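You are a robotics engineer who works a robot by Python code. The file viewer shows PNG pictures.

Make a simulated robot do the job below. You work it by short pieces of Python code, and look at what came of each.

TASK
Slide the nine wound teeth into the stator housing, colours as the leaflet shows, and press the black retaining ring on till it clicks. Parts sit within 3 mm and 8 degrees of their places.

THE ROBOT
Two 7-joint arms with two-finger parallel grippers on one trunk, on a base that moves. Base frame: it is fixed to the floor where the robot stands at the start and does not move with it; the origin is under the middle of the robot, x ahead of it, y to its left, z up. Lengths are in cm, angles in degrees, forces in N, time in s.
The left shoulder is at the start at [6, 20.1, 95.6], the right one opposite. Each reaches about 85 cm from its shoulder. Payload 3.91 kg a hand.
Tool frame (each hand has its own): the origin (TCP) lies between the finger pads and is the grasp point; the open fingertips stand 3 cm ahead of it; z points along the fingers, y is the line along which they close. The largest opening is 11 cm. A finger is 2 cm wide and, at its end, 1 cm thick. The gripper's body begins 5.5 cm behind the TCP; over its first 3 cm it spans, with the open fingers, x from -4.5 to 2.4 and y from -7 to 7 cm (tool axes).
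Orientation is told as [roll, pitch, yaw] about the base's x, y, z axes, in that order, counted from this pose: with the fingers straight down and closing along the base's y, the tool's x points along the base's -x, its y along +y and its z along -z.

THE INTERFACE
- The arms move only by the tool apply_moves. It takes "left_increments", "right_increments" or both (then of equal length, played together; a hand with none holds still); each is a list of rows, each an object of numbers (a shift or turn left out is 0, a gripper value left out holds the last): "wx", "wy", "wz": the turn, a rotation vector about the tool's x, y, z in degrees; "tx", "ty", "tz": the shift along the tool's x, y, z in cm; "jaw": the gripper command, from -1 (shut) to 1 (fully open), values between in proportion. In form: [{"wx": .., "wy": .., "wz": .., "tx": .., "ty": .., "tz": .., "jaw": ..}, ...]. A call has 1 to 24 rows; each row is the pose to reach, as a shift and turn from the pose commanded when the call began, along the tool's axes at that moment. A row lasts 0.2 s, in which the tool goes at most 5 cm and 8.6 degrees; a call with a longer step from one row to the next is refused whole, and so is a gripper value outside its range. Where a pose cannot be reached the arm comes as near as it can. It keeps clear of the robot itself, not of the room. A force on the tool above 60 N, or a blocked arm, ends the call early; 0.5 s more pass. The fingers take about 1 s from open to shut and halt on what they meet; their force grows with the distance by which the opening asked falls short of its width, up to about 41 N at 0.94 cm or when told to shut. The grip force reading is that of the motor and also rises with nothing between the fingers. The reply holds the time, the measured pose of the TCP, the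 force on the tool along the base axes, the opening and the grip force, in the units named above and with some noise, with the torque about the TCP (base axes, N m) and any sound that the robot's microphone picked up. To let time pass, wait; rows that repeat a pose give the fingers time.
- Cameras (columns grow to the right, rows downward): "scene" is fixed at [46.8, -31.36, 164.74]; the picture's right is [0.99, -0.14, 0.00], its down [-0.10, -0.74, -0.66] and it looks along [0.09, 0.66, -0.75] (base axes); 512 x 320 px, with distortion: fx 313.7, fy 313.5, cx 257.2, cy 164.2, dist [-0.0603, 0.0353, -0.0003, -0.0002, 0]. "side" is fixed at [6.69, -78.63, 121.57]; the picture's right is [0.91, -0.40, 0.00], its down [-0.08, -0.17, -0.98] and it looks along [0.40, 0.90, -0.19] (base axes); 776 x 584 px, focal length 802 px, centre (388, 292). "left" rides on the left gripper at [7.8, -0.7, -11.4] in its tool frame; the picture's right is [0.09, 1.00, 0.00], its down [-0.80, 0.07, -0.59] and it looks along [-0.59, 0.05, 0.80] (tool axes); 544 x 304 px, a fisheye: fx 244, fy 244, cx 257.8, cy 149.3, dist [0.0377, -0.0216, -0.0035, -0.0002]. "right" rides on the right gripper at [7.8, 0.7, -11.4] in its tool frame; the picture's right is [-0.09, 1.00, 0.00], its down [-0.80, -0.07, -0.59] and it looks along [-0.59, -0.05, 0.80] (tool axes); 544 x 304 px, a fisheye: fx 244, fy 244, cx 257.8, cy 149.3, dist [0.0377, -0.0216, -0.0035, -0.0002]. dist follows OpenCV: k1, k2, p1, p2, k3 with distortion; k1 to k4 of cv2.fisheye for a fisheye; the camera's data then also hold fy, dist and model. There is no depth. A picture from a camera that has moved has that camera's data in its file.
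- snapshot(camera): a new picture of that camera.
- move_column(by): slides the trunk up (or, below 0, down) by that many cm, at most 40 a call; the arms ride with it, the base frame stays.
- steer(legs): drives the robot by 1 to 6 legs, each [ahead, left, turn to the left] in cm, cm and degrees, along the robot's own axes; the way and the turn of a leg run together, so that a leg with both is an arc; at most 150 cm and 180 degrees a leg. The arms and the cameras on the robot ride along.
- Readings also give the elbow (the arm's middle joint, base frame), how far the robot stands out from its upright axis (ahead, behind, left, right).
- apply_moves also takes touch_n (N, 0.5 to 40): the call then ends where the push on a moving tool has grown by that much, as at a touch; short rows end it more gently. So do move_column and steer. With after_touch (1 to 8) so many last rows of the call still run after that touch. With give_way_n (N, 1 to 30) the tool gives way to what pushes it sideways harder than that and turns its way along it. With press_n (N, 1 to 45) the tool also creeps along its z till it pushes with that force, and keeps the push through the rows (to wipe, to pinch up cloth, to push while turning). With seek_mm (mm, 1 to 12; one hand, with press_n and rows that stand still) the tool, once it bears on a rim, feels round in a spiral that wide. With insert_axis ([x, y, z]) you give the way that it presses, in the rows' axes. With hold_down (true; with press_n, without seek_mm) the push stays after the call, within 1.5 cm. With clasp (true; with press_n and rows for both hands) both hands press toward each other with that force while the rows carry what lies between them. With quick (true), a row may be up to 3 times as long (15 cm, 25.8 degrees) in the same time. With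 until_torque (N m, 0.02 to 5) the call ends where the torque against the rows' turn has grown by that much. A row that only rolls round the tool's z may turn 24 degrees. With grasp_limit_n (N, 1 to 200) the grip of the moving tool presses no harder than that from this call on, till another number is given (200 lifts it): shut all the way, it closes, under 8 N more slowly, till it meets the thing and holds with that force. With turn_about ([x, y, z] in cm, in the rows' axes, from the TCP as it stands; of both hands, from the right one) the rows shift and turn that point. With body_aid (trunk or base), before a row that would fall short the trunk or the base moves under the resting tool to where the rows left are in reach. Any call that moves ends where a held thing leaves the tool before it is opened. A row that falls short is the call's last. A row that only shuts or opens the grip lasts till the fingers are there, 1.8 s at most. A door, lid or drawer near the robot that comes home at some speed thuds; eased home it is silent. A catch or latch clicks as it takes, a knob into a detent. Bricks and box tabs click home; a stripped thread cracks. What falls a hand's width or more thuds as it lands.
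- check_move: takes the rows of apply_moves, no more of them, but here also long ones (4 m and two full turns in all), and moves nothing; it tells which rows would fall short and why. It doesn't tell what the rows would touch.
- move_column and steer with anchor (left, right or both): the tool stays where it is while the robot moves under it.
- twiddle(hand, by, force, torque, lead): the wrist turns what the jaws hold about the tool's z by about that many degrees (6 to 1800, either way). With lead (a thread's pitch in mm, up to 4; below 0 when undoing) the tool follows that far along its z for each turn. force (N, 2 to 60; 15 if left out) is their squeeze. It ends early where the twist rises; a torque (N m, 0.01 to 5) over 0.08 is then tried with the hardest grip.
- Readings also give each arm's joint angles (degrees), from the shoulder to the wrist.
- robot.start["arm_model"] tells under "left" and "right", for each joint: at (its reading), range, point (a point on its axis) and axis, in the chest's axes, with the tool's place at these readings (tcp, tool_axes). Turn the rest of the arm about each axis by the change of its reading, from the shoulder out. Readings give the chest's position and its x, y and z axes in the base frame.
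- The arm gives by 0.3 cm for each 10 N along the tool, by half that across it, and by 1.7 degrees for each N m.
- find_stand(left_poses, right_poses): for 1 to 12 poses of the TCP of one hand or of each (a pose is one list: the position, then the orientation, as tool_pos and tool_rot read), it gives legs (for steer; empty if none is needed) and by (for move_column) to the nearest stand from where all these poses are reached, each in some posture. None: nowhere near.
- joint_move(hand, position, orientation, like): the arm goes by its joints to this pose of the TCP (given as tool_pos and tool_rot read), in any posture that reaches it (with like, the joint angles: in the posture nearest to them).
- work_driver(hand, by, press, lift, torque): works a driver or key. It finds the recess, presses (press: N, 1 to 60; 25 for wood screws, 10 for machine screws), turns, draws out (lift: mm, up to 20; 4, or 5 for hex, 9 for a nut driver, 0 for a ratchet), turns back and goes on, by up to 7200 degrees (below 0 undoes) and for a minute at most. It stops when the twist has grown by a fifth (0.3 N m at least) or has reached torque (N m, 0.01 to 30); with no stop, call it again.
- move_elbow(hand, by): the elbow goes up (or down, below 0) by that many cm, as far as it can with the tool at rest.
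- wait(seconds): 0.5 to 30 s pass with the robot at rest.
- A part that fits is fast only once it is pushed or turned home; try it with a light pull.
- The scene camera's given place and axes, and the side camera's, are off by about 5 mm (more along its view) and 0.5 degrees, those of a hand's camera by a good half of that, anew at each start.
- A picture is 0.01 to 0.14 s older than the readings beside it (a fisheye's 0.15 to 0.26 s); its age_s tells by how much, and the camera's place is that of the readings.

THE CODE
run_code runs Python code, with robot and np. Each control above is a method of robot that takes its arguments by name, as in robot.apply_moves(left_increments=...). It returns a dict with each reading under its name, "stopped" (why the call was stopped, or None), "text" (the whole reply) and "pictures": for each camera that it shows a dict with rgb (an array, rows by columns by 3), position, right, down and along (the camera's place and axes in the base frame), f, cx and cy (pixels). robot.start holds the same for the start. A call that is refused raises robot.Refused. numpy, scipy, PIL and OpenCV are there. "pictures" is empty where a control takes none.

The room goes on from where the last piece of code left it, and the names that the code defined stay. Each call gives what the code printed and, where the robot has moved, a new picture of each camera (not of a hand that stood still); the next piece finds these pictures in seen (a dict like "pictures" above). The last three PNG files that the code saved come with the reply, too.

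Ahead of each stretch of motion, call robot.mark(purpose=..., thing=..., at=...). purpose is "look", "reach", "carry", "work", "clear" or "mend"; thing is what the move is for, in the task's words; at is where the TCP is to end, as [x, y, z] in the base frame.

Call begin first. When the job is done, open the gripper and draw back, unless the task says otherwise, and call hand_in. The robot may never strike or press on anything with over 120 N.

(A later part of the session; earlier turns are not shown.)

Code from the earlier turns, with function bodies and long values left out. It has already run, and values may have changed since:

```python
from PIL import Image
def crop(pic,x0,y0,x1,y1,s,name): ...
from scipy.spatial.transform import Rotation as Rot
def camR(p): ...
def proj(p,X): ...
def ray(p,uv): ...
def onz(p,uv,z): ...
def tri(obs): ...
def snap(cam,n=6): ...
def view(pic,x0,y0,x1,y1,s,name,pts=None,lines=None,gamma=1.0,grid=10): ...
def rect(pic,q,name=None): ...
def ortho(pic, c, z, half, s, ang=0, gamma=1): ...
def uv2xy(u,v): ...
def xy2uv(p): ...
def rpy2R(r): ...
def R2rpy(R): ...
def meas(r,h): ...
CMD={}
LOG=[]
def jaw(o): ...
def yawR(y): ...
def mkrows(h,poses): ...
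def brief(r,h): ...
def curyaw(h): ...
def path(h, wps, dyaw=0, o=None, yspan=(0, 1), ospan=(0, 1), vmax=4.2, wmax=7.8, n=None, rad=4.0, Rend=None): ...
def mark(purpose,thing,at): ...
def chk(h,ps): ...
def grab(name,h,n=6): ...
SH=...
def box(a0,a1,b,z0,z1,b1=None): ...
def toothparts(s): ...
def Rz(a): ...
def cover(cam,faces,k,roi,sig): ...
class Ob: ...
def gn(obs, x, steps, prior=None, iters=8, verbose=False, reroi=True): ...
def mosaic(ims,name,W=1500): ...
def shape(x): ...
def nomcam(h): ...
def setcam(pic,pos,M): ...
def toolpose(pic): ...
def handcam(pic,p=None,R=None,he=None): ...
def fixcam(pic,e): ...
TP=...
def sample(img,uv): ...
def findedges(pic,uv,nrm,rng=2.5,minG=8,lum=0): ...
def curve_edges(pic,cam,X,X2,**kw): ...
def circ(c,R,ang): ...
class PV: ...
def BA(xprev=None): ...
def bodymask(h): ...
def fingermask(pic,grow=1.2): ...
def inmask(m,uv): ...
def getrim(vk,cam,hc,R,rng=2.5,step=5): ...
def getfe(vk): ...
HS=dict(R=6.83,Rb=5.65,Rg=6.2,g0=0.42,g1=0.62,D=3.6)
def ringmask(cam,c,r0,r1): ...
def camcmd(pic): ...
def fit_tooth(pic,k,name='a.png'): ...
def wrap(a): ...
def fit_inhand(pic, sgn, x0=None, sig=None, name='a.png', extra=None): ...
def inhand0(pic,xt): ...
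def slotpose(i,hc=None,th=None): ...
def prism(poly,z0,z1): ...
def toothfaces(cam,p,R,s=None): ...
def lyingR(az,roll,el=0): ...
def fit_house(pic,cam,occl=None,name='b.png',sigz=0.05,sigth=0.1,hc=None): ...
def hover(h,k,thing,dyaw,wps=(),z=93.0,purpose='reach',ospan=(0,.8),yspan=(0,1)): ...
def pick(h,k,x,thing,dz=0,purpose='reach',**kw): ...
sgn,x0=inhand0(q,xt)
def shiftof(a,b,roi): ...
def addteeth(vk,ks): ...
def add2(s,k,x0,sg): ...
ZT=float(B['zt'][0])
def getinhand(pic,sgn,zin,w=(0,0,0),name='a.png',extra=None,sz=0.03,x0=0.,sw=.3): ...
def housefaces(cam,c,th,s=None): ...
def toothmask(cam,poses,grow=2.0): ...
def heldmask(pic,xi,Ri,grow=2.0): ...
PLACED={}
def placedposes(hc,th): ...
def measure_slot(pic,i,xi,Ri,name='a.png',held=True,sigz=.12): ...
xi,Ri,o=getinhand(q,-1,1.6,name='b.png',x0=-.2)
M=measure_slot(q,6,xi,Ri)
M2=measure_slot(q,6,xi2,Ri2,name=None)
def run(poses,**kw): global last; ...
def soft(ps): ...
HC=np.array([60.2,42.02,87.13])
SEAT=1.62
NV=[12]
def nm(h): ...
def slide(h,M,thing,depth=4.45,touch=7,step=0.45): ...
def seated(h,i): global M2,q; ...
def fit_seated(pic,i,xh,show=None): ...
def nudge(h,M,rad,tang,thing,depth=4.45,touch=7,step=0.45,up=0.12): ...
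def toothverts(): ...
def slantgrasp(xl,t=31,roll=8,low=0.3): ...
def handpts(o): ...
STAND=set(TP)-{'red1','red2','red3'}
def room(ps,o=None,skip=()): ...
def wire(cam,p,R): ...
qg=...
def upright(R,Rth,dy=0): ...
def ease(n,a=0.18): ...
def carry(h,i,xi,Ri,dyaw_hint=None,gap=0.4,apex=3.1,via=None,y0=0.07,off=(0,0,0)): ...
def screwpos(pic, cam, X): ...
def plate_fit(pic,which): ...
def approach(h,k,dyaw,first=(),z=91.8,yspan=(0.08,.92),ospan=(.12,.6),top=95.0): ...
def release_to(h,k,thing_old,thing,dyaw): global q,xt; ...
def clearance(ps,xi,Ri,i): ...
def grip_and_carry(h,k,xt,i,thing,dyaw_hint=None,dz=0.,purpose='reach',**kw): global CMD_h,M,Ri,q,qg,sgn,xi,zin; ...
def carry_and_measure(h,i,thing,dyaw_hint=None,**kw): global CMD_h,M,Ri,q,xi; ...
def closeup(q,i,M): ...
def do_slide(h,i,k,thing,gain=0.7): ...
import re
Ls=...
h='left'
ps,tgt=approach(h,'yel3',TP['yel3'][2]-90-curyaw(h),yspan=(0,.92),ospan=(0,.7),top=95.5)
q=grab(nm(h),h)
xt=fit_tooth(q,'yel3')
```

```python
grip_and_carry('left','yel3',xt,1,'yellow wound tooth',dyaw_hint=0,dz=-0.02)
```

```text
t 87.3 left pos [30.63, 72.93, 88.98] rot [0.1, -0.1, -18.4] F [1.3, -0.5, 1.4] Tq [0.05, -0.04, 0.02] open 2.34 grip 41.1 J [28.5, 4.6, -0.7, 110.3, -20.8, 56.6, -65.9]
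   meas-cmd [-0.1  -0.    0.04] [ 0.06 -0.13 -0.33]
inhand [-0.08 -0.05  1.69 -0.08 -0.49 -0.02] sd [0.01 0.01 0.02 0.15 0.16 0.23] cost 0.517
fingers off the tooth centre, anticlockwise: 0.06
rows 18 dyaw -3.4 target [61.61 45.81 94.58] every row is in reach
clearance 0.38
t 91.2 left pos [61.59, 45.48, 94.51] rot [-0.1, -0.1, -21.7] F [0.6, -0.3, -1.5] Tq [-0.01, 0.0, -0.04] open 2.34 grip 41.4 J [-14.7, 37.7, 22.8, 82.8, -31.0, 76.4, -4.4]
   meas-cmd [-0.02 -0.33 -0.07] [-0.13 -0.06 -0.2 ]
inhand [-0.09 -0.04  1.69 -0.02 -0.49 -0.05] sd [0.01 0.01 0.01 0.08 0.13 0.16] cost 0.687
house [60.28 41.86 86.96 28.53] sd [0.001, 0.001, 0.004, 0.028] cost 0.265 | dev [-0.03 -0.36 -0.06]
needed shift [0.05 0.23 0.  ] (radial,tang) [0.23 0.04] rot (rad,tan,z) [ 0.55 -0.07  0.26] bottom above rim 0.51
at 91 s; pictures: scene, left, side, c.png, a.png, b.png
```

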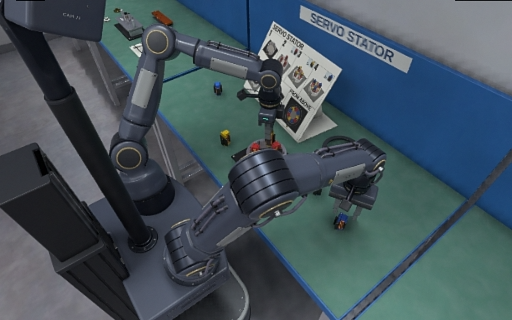

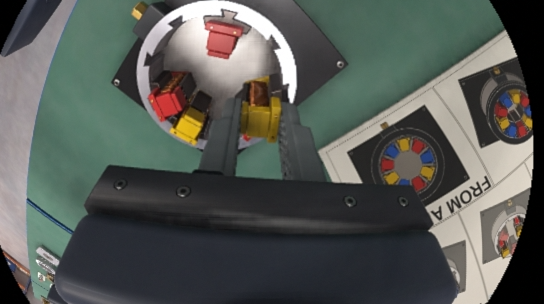

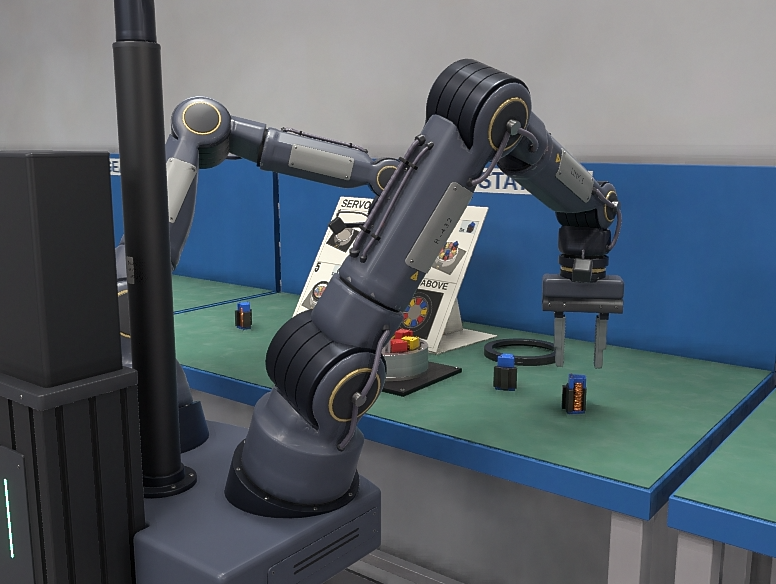

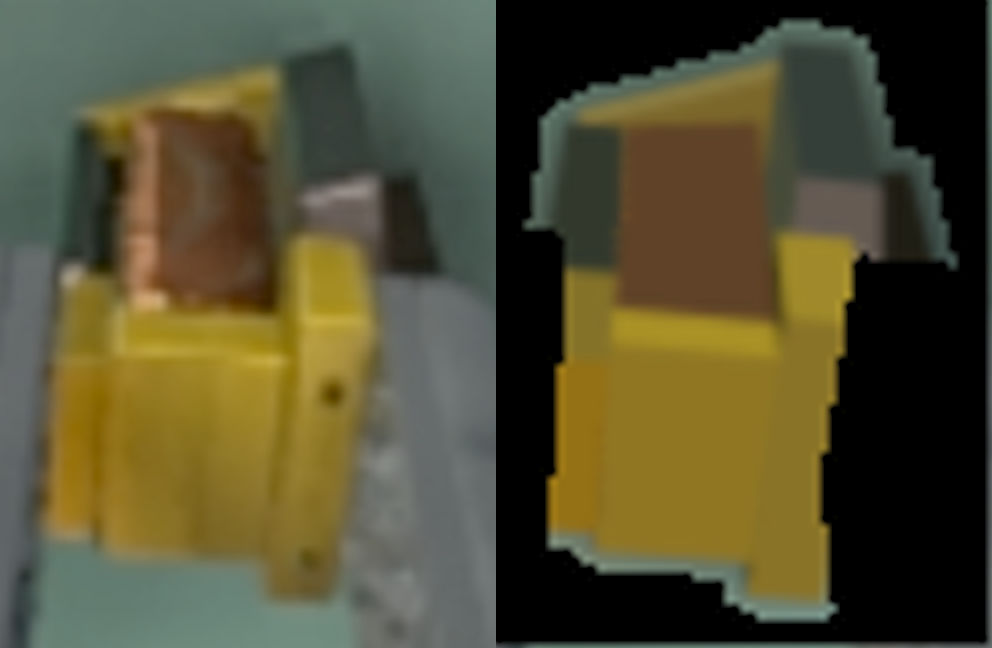

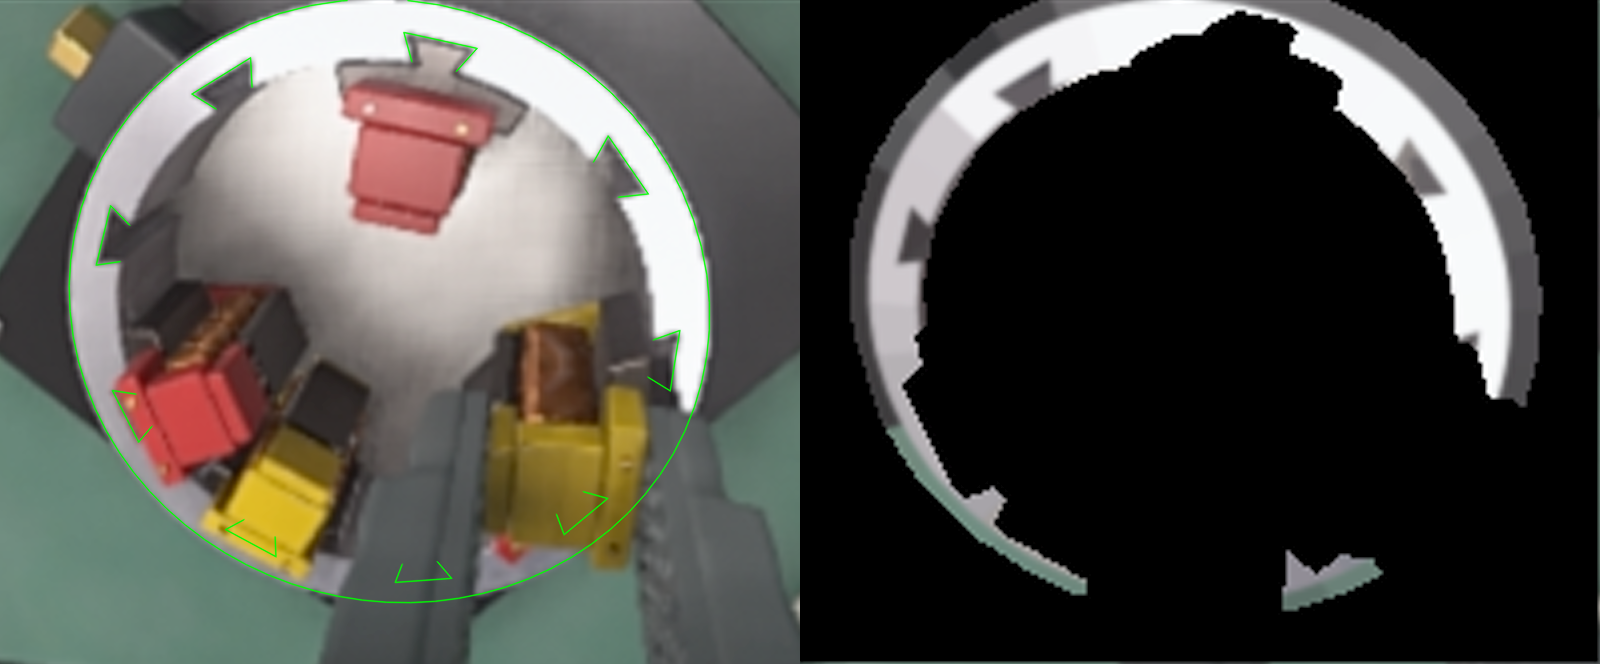

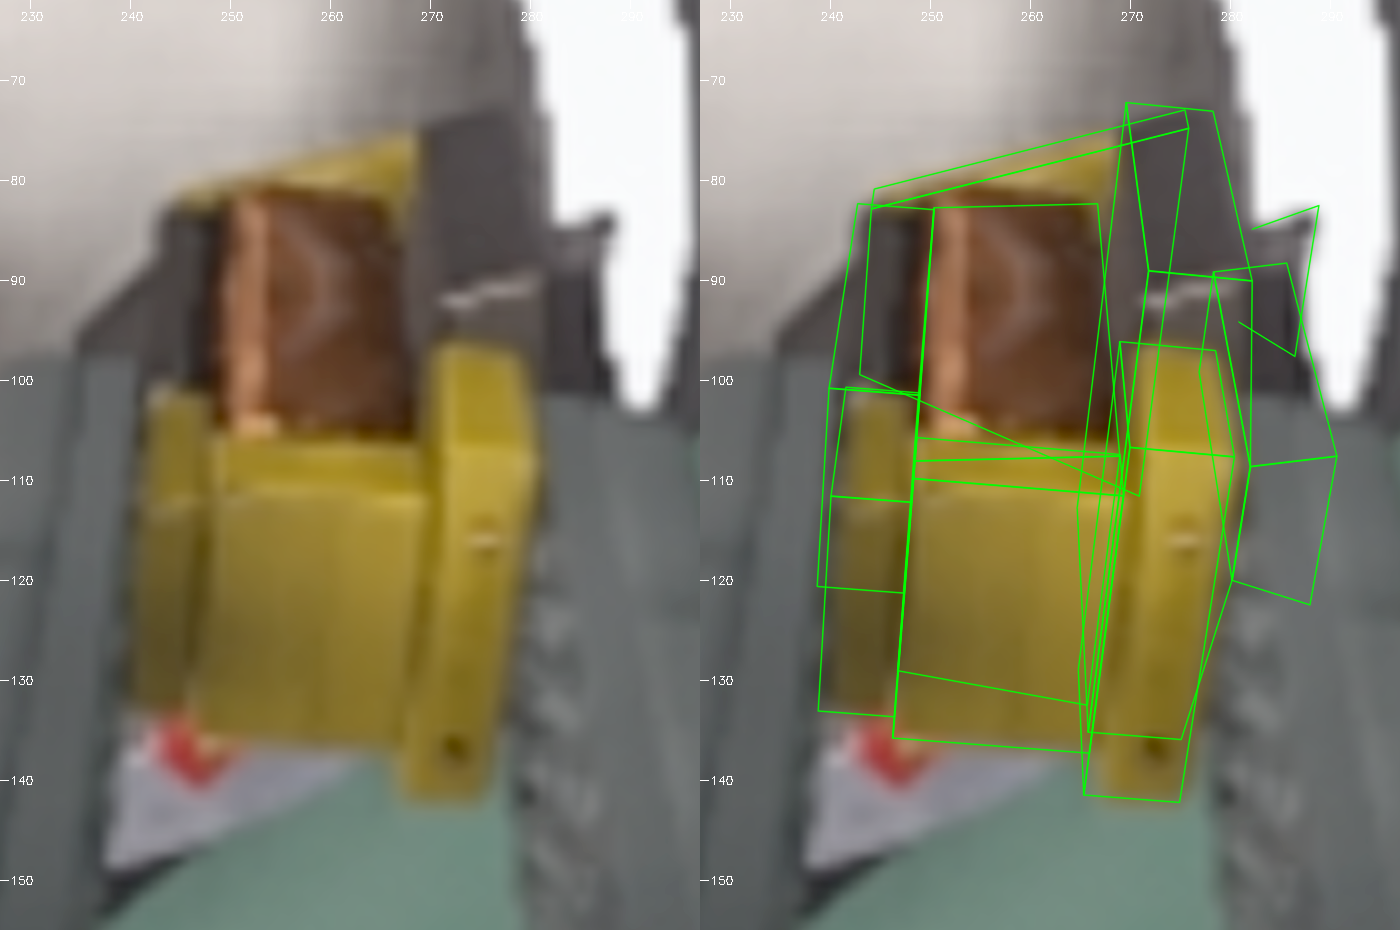

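```python
def seated(h,i):
    global q,M2
    q=grab(nm(h),h); M2=measure_slot(q,i,xi,Ri); print('kinematic depth',round(HC[2]-(toolpose(q)[0][2]-xi[2]-SH['H']),2))
if do_slide('left',1,'yel3','yellow wound tooth',gain=.82):
    release_to('left','yel2','yellow wound tooth','yellow wound tooth',wrap(TP['yel2'][2]+90-curyaw('left')))
```

```text
t 94.2 left pos [61.52, 45.78, 90.52] rot [0.0, 0.6, -21.4] F [-0.6, 0.0, 0.2] Tq [0.01, -0.03, 0.01] open 2.34 grip 41.3 J [-13.9, 40.3, 21.1, 86.2, -32.7, 70.8, -3.1]
   meas-cmd [-0.17 -0.2   0.  ] [ 0.03  0.22 -0.08]
    ["stopped in row 12 (left hand): the force on the tool changed by as much as was asked; the commanded pose now lies on the row's line, as far along as the tool got"]
house [60.19 42.01 87.03 28.57] sd [0.001, 0.001, 0.003, 0.024] cost 0.273 | dev [-0.15 -0.18 -0.05]
needed shift [ 0.06 -0.02  0.  ] (radial,tang) [ 0.01 -0.06] rot (rad,tan,z) [-0.06  0.05 -0.06] bottom above rim -3.61
kinematic depth 3.71
NOT SEATED
at 94 s; pictures: scene, left, side, a.png
```

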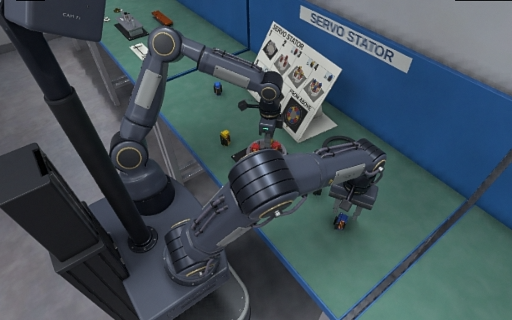

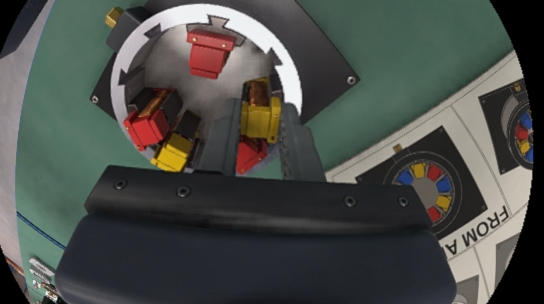

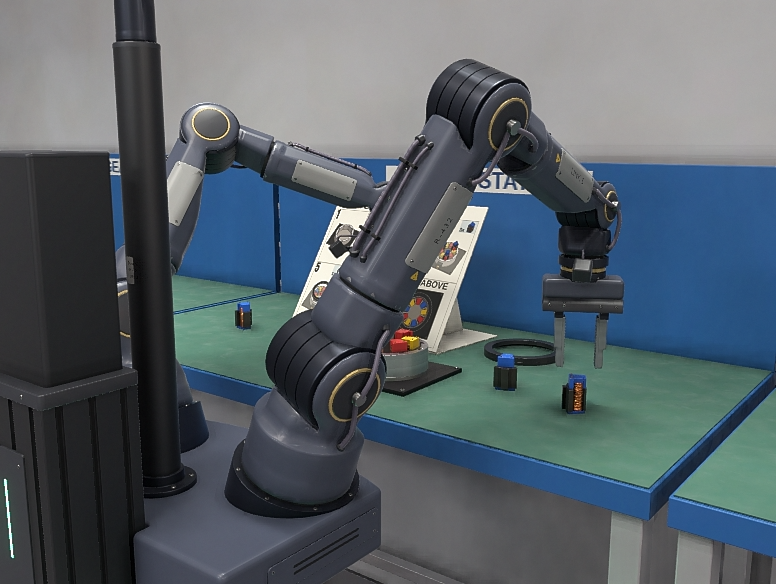

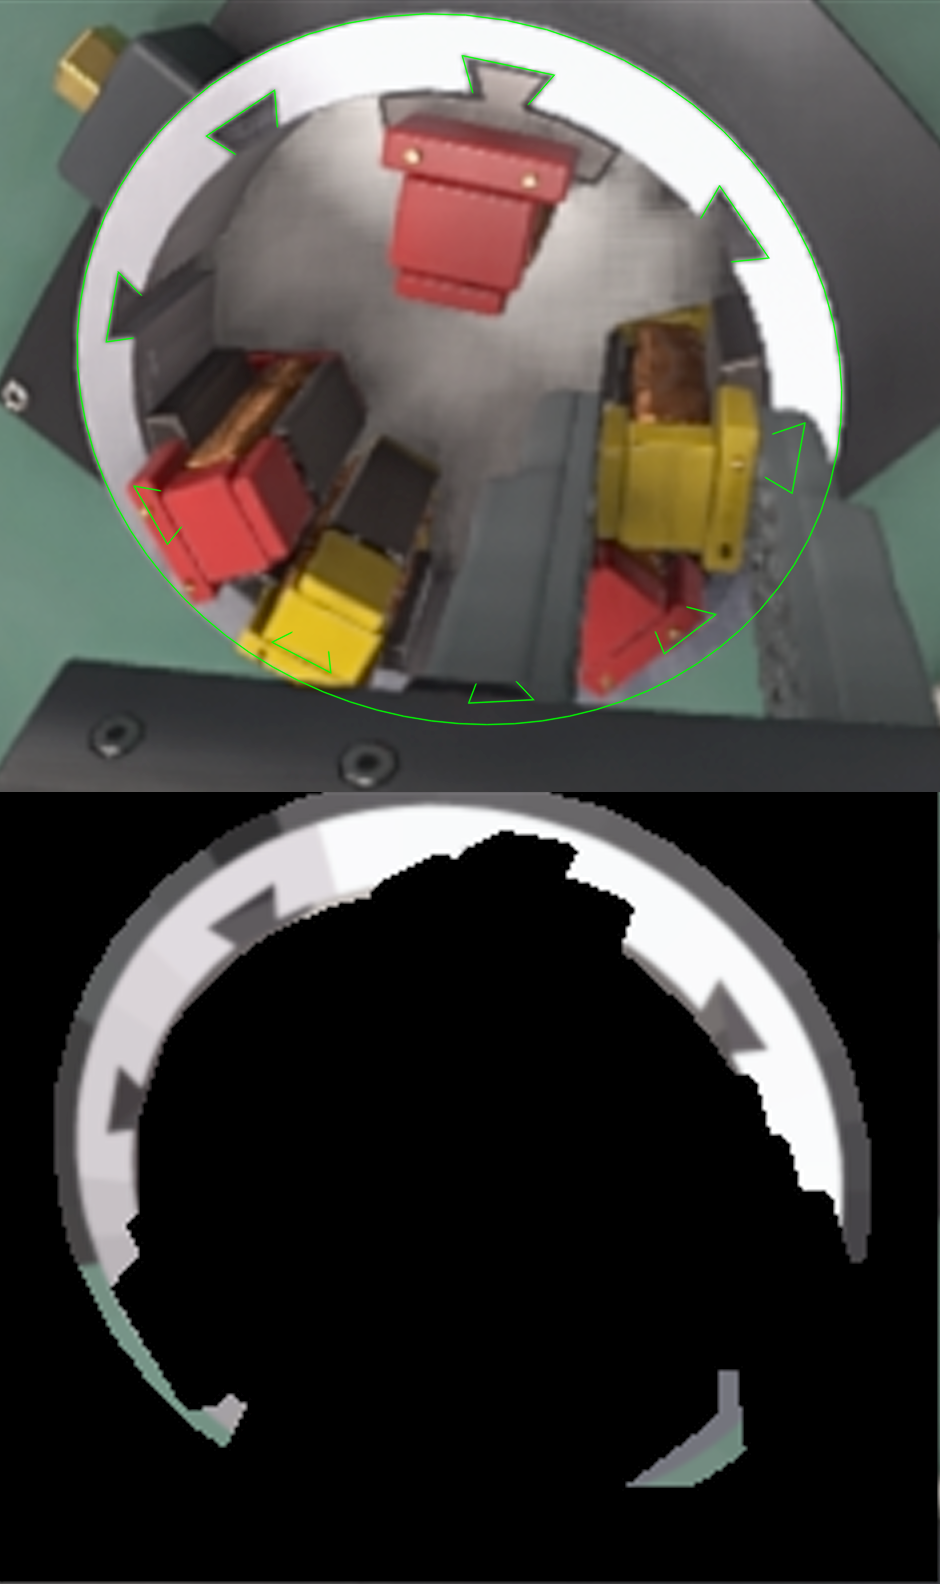

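```python
PLACED[1]='yel3'; CMD['left']['o']=3.3
release_to('left','yel2','yellow wound tooth','yellow wound tooth',wrap(TP['yel2'][2]+90-curyaw('left')))
```

```text
9 every row is in reach {}
t 95.0 left pos [61.59, 45.76, 90.55] rot [0.0, 0.7, -21.4] F [-0.1, 0.1, -0.5] Tq [0.01, -0.05, -0.01] open 3.31 grip 0.0 J [-14.1, 40.5, 21.1, 85.9, -32.6, 71.0, -3.0]
   meas-cmd [-0.1  -0.22  0.03] [ 0.07  0.31 -0.08]
    {'left_mean force': [-0.19, -0.02, -0.43], 'right_mean force': [-0.08, 0.09, -0.18]}
t 96.8 left pos [46.88, 53.81, 91.76] rot [0.1, -0.1, -54.4] F [0.3, 0.4, 0.1] Tq [-0.01, -0.01, 0.0] open 4.36 grip 0.0 J [7.1, 14.9, 26.2, 112.0, -28.7, 64.1, -49.4]
   meas-cmd [-0.28 -0.09 -0.04] [-0.02 -0.14  0.05]
tooth yel2 [  47.33   54.     87.27 -144.04] prior [  47.16   53.9  -144.45] cost 0.342 tool meas-cmd [-0.23 -0.1  -0.05]
at 97 s; pictures: scene, left, side, a.png
```

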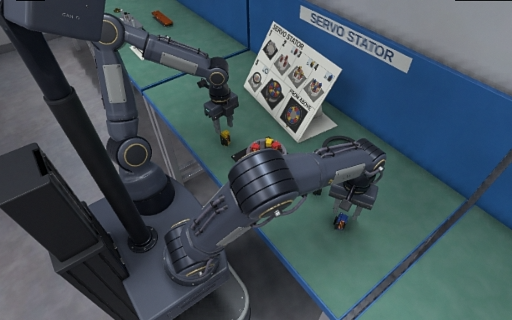

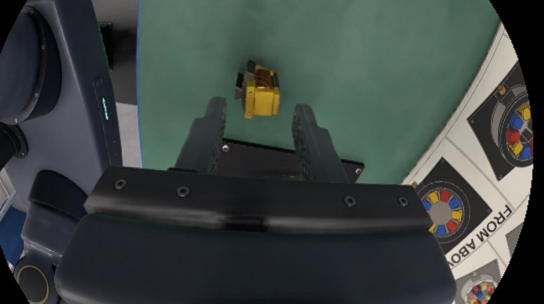

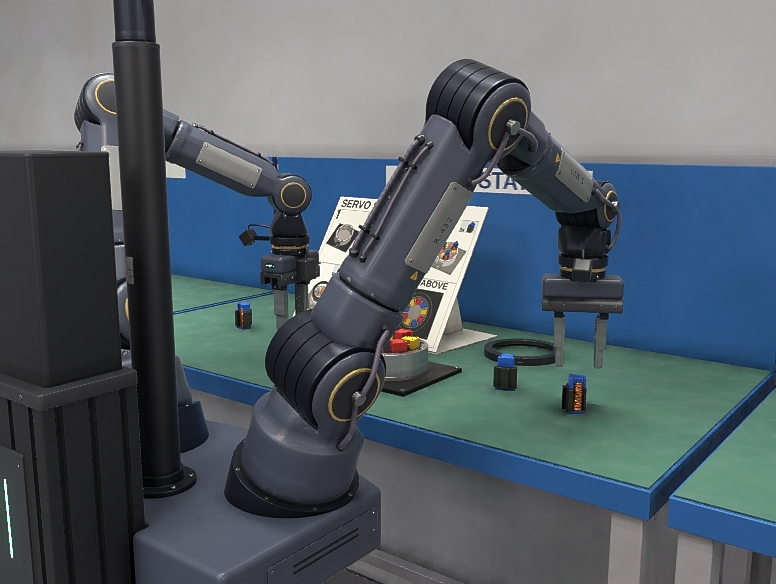

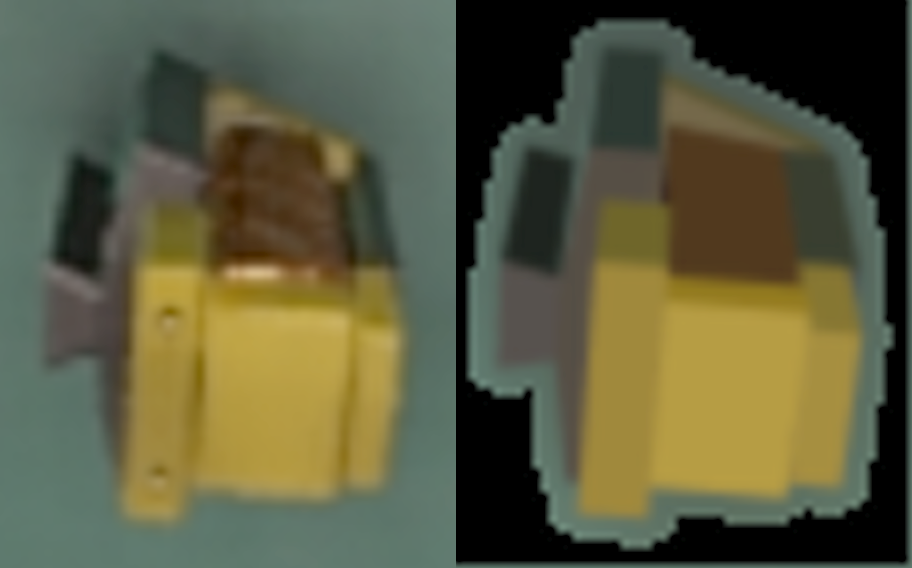

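```python
grip_and_carry('left','yel2',xt,4,'yellow wound tooth',dyaw_hint=-27,dz=0,off=(0.1,0.15,0))
```

```text
t 98.6 left pos [47.17, 53.78, 89.09] rot [0.0, 0.1, -54.3] F [0.3, 0.2, -0.4] Tq [0.05, -0.03, 0.02] open 2.32 grip 40.8 J [6.9, 18.4, 25.0, 113.8, -31.4, 60.0, -47.0]
   meas-cmd [-0.26 -0.09  0.13] [ 0.08  0.06 -0.26]
inhand [ 0.18 -0.    1.73 -0.04 -0.67 -0.06] sd [0.01 0.01 0.02 0.14 0.19 0.22] cost 0.361
fingers off the tooth centre, anticlockwise: 0.2
rows 10 dyaw -27.5 target [56.38 41.4  94.62] every row is in reach
clearance 0.84
t 101.0 left pos [56.36, 41.18, 94.66] rot [-0.1, 0.3, -81.7] F [-0.3, 0.5, -1.8] Tq [0.02, -0.01, 0.02] open 2.32 grip 40.8 J [-10.5, 33.3, 35.1, 95.2, -34.4, 75.2, -52.4]
   meas-cmd [-0.02 -0.22  0.04] [ 0.28  0.14 -0.16]
inhand [ 0.16 -0.    1.73 -0.07 -0.59 -0.06] sd [0.01 0.   0.01 0.08 0.12 0.15] cost 0.538
house [60.34 41.94 87.02 28.47] sd [0.002, 0.001, 0.004, 0.042] cost 0.295 | dev [-0.02 -0.16 -0.06]
needed shift [ 0.06 -0.04  0.  ] (radial,tang) [-0.05  0.05] rot (rad,tan,z) [-0.31  0.04  0.01] bottom above rim 0.45
at 101 s; pictures: scene, left, side, c.png, a.png, b.png
```

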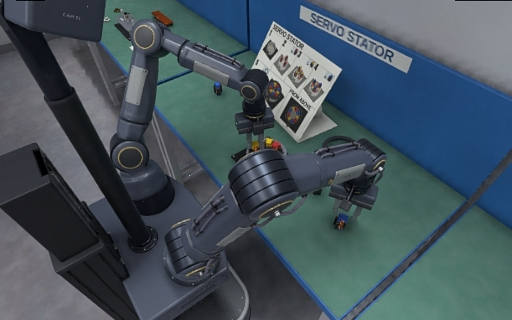

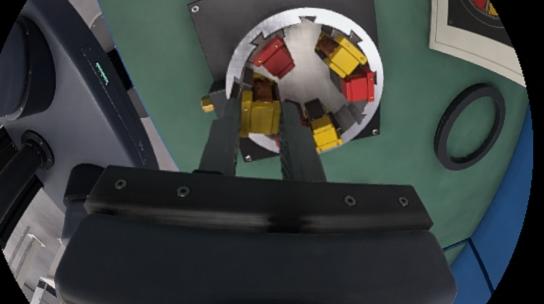

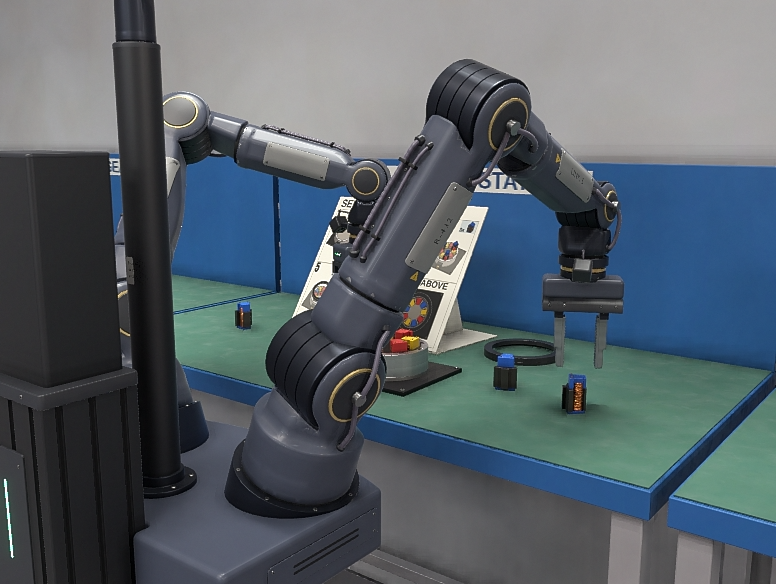

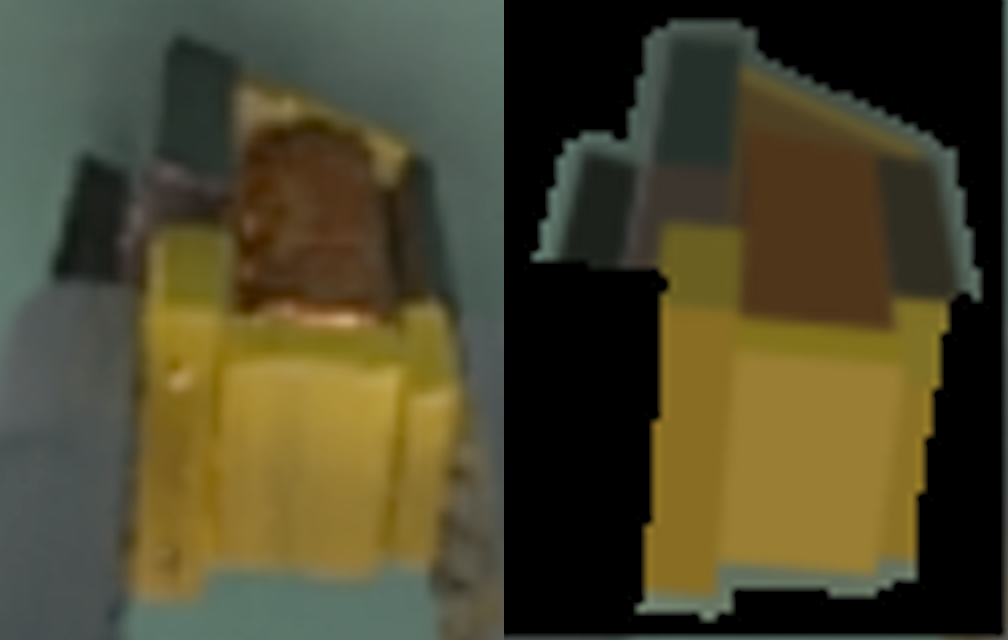

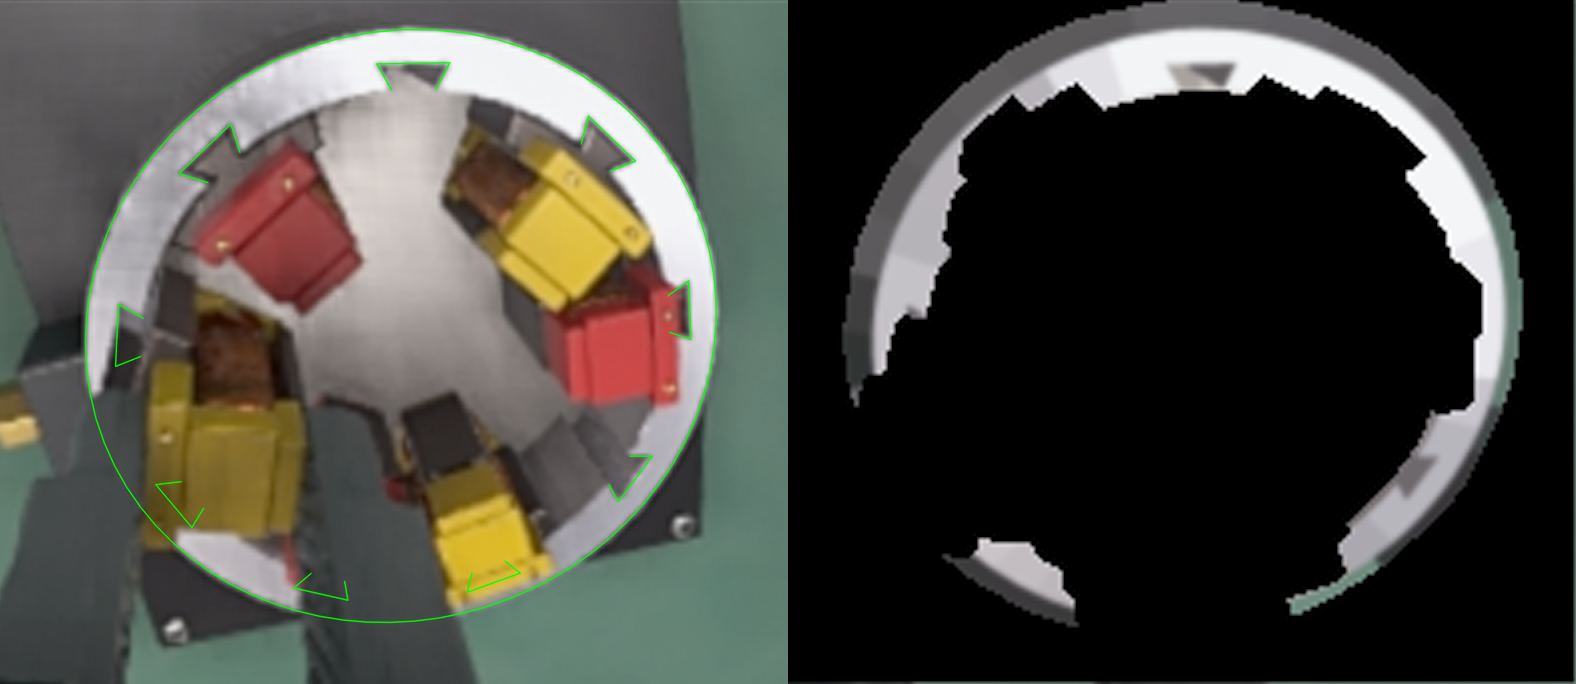

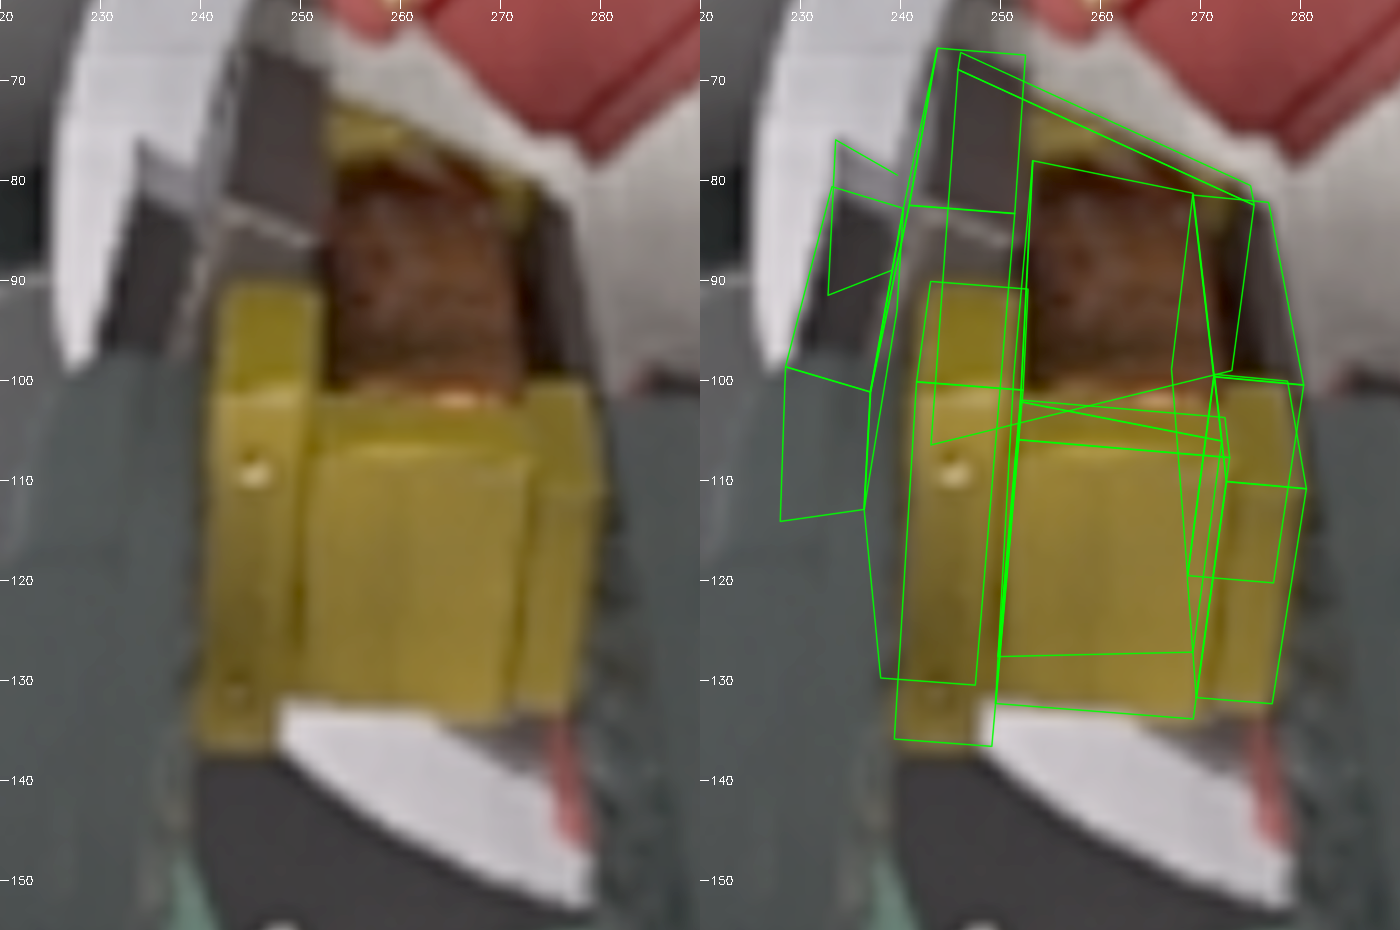

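```python
def do_slide(h,i,k,thing,gain=0.7):
    M['err']=M['err']*gain; M['rot']=M['rot']*.7; M['h']=max(0.3,M['h']-.1)
    r=slide(h,M,thing); seated(h,i)
    ok=r['stopped'] is not None and -M2['h']>(3.62 if h=='right' else 3.53)
    if ok: PLACED[i]=k; CMD[h]['o']=3.3
    print('SEATED' if ok else 'NOT SEATED'); return ok
if do_slide('left',4,'yel2','yellow wound tooth',gain=.7):
    release_to('left','blue3','yellow wound tooth','blue wound tooth',wrap(TP['blue3'][2]-90-curyaw('left')))
```

```text
t 102.3 left pos [56.35, 41.08, 93.92] rot [-0.1, 0.3, -81.6] F [0.6, 0.1, -1.4] Tq [0.03, -0.01, 0.03] open 2.32 grip 41.0 J [-10.7, 34.0, 34.8, 95.7, -34.9, 74.1, -51.8]
   meas-cmd [-0.07 -0.27  0.  ] [ 0.06  0.14 -0.07]
    ["stopped in row 4 (left hand): the force on the tool changed by as much as was asked; the commanded pose now lies on the row's line, as far along as the tool got"]
house [60.19 41.92 87.06 28.53] sd [0.002, 0.001, 0.004, 0.037] cost 0.302 | dev [-0.06 -0.29 -0.05]
needed shift [-0.08  0.12  0.  ] (radial,tang) [ 0.06 -0.13] rot (rad,tan,z) [-0.35  0.09  0.02] bottom above rim -0.28
kinematic depth 0.35
NOT SEATED
at 102 s; pictures: scene, left, side, a.png
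```

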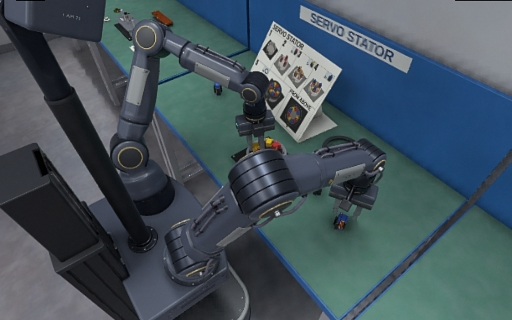

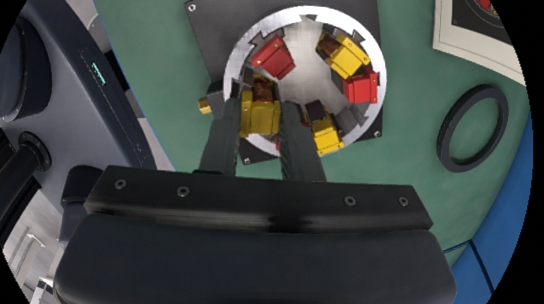

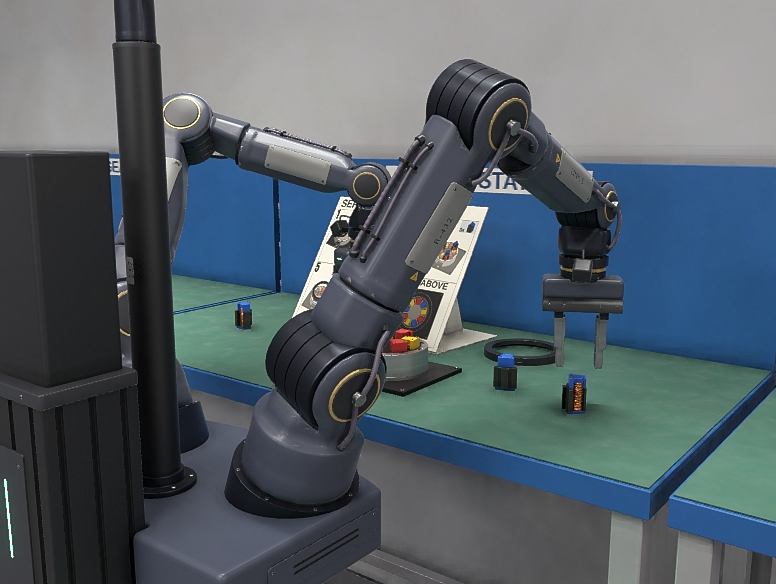

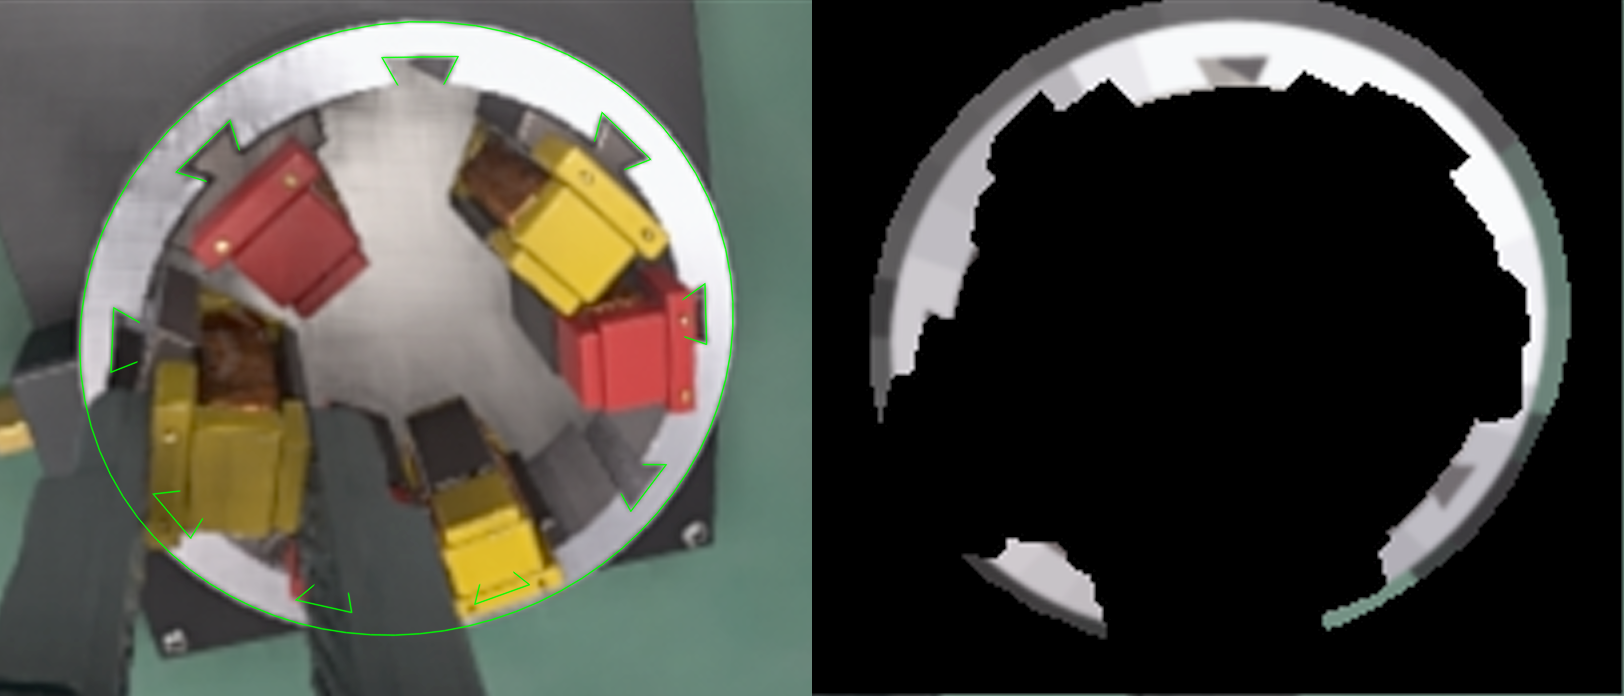

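```python
closeup(q,4,M2)
r=nudge('left',M2,0.05,-0.12,'yellow wound tooth'); seated('left',4)
```

```text
t 105.2 left pos [56.14, 41.25, 90.43] rot [0.0, 0.3, -81.7] F [-0.6, 0.6, -0.1] Tq [0.02, -0.05, -0.01] open 2.32 grip 41.0 J [-10.0, 36.0, 33.0, 99.3, -37.1, 68.9, -50.5]
   meas-cmd [-0.22 -0.21  0.  ] [ 0.08  0.04 -0.17]
    ["stopped in row 12 (left hand): the force on the tool changed by as much as was asked; the commanded pose now lies on the row's line, as far along as the tool got"]
house [60.14 41.91 87.06 28.33] sd [0.001, 0.001, 0.003, 0.029] cost 0.276 | dev [-0.2  -0.22  0.02]
needed shift [ 0.06 -0.07  0.  ] (radial,tang) [-0.05  0.07] rot (rad,tan,z) [-0.3  -0.03 -0.1 ] bottom above rim -3.7
kinematic depth 3.77
at 105 s; pictures: scene, left, side, b.png, a.png
```

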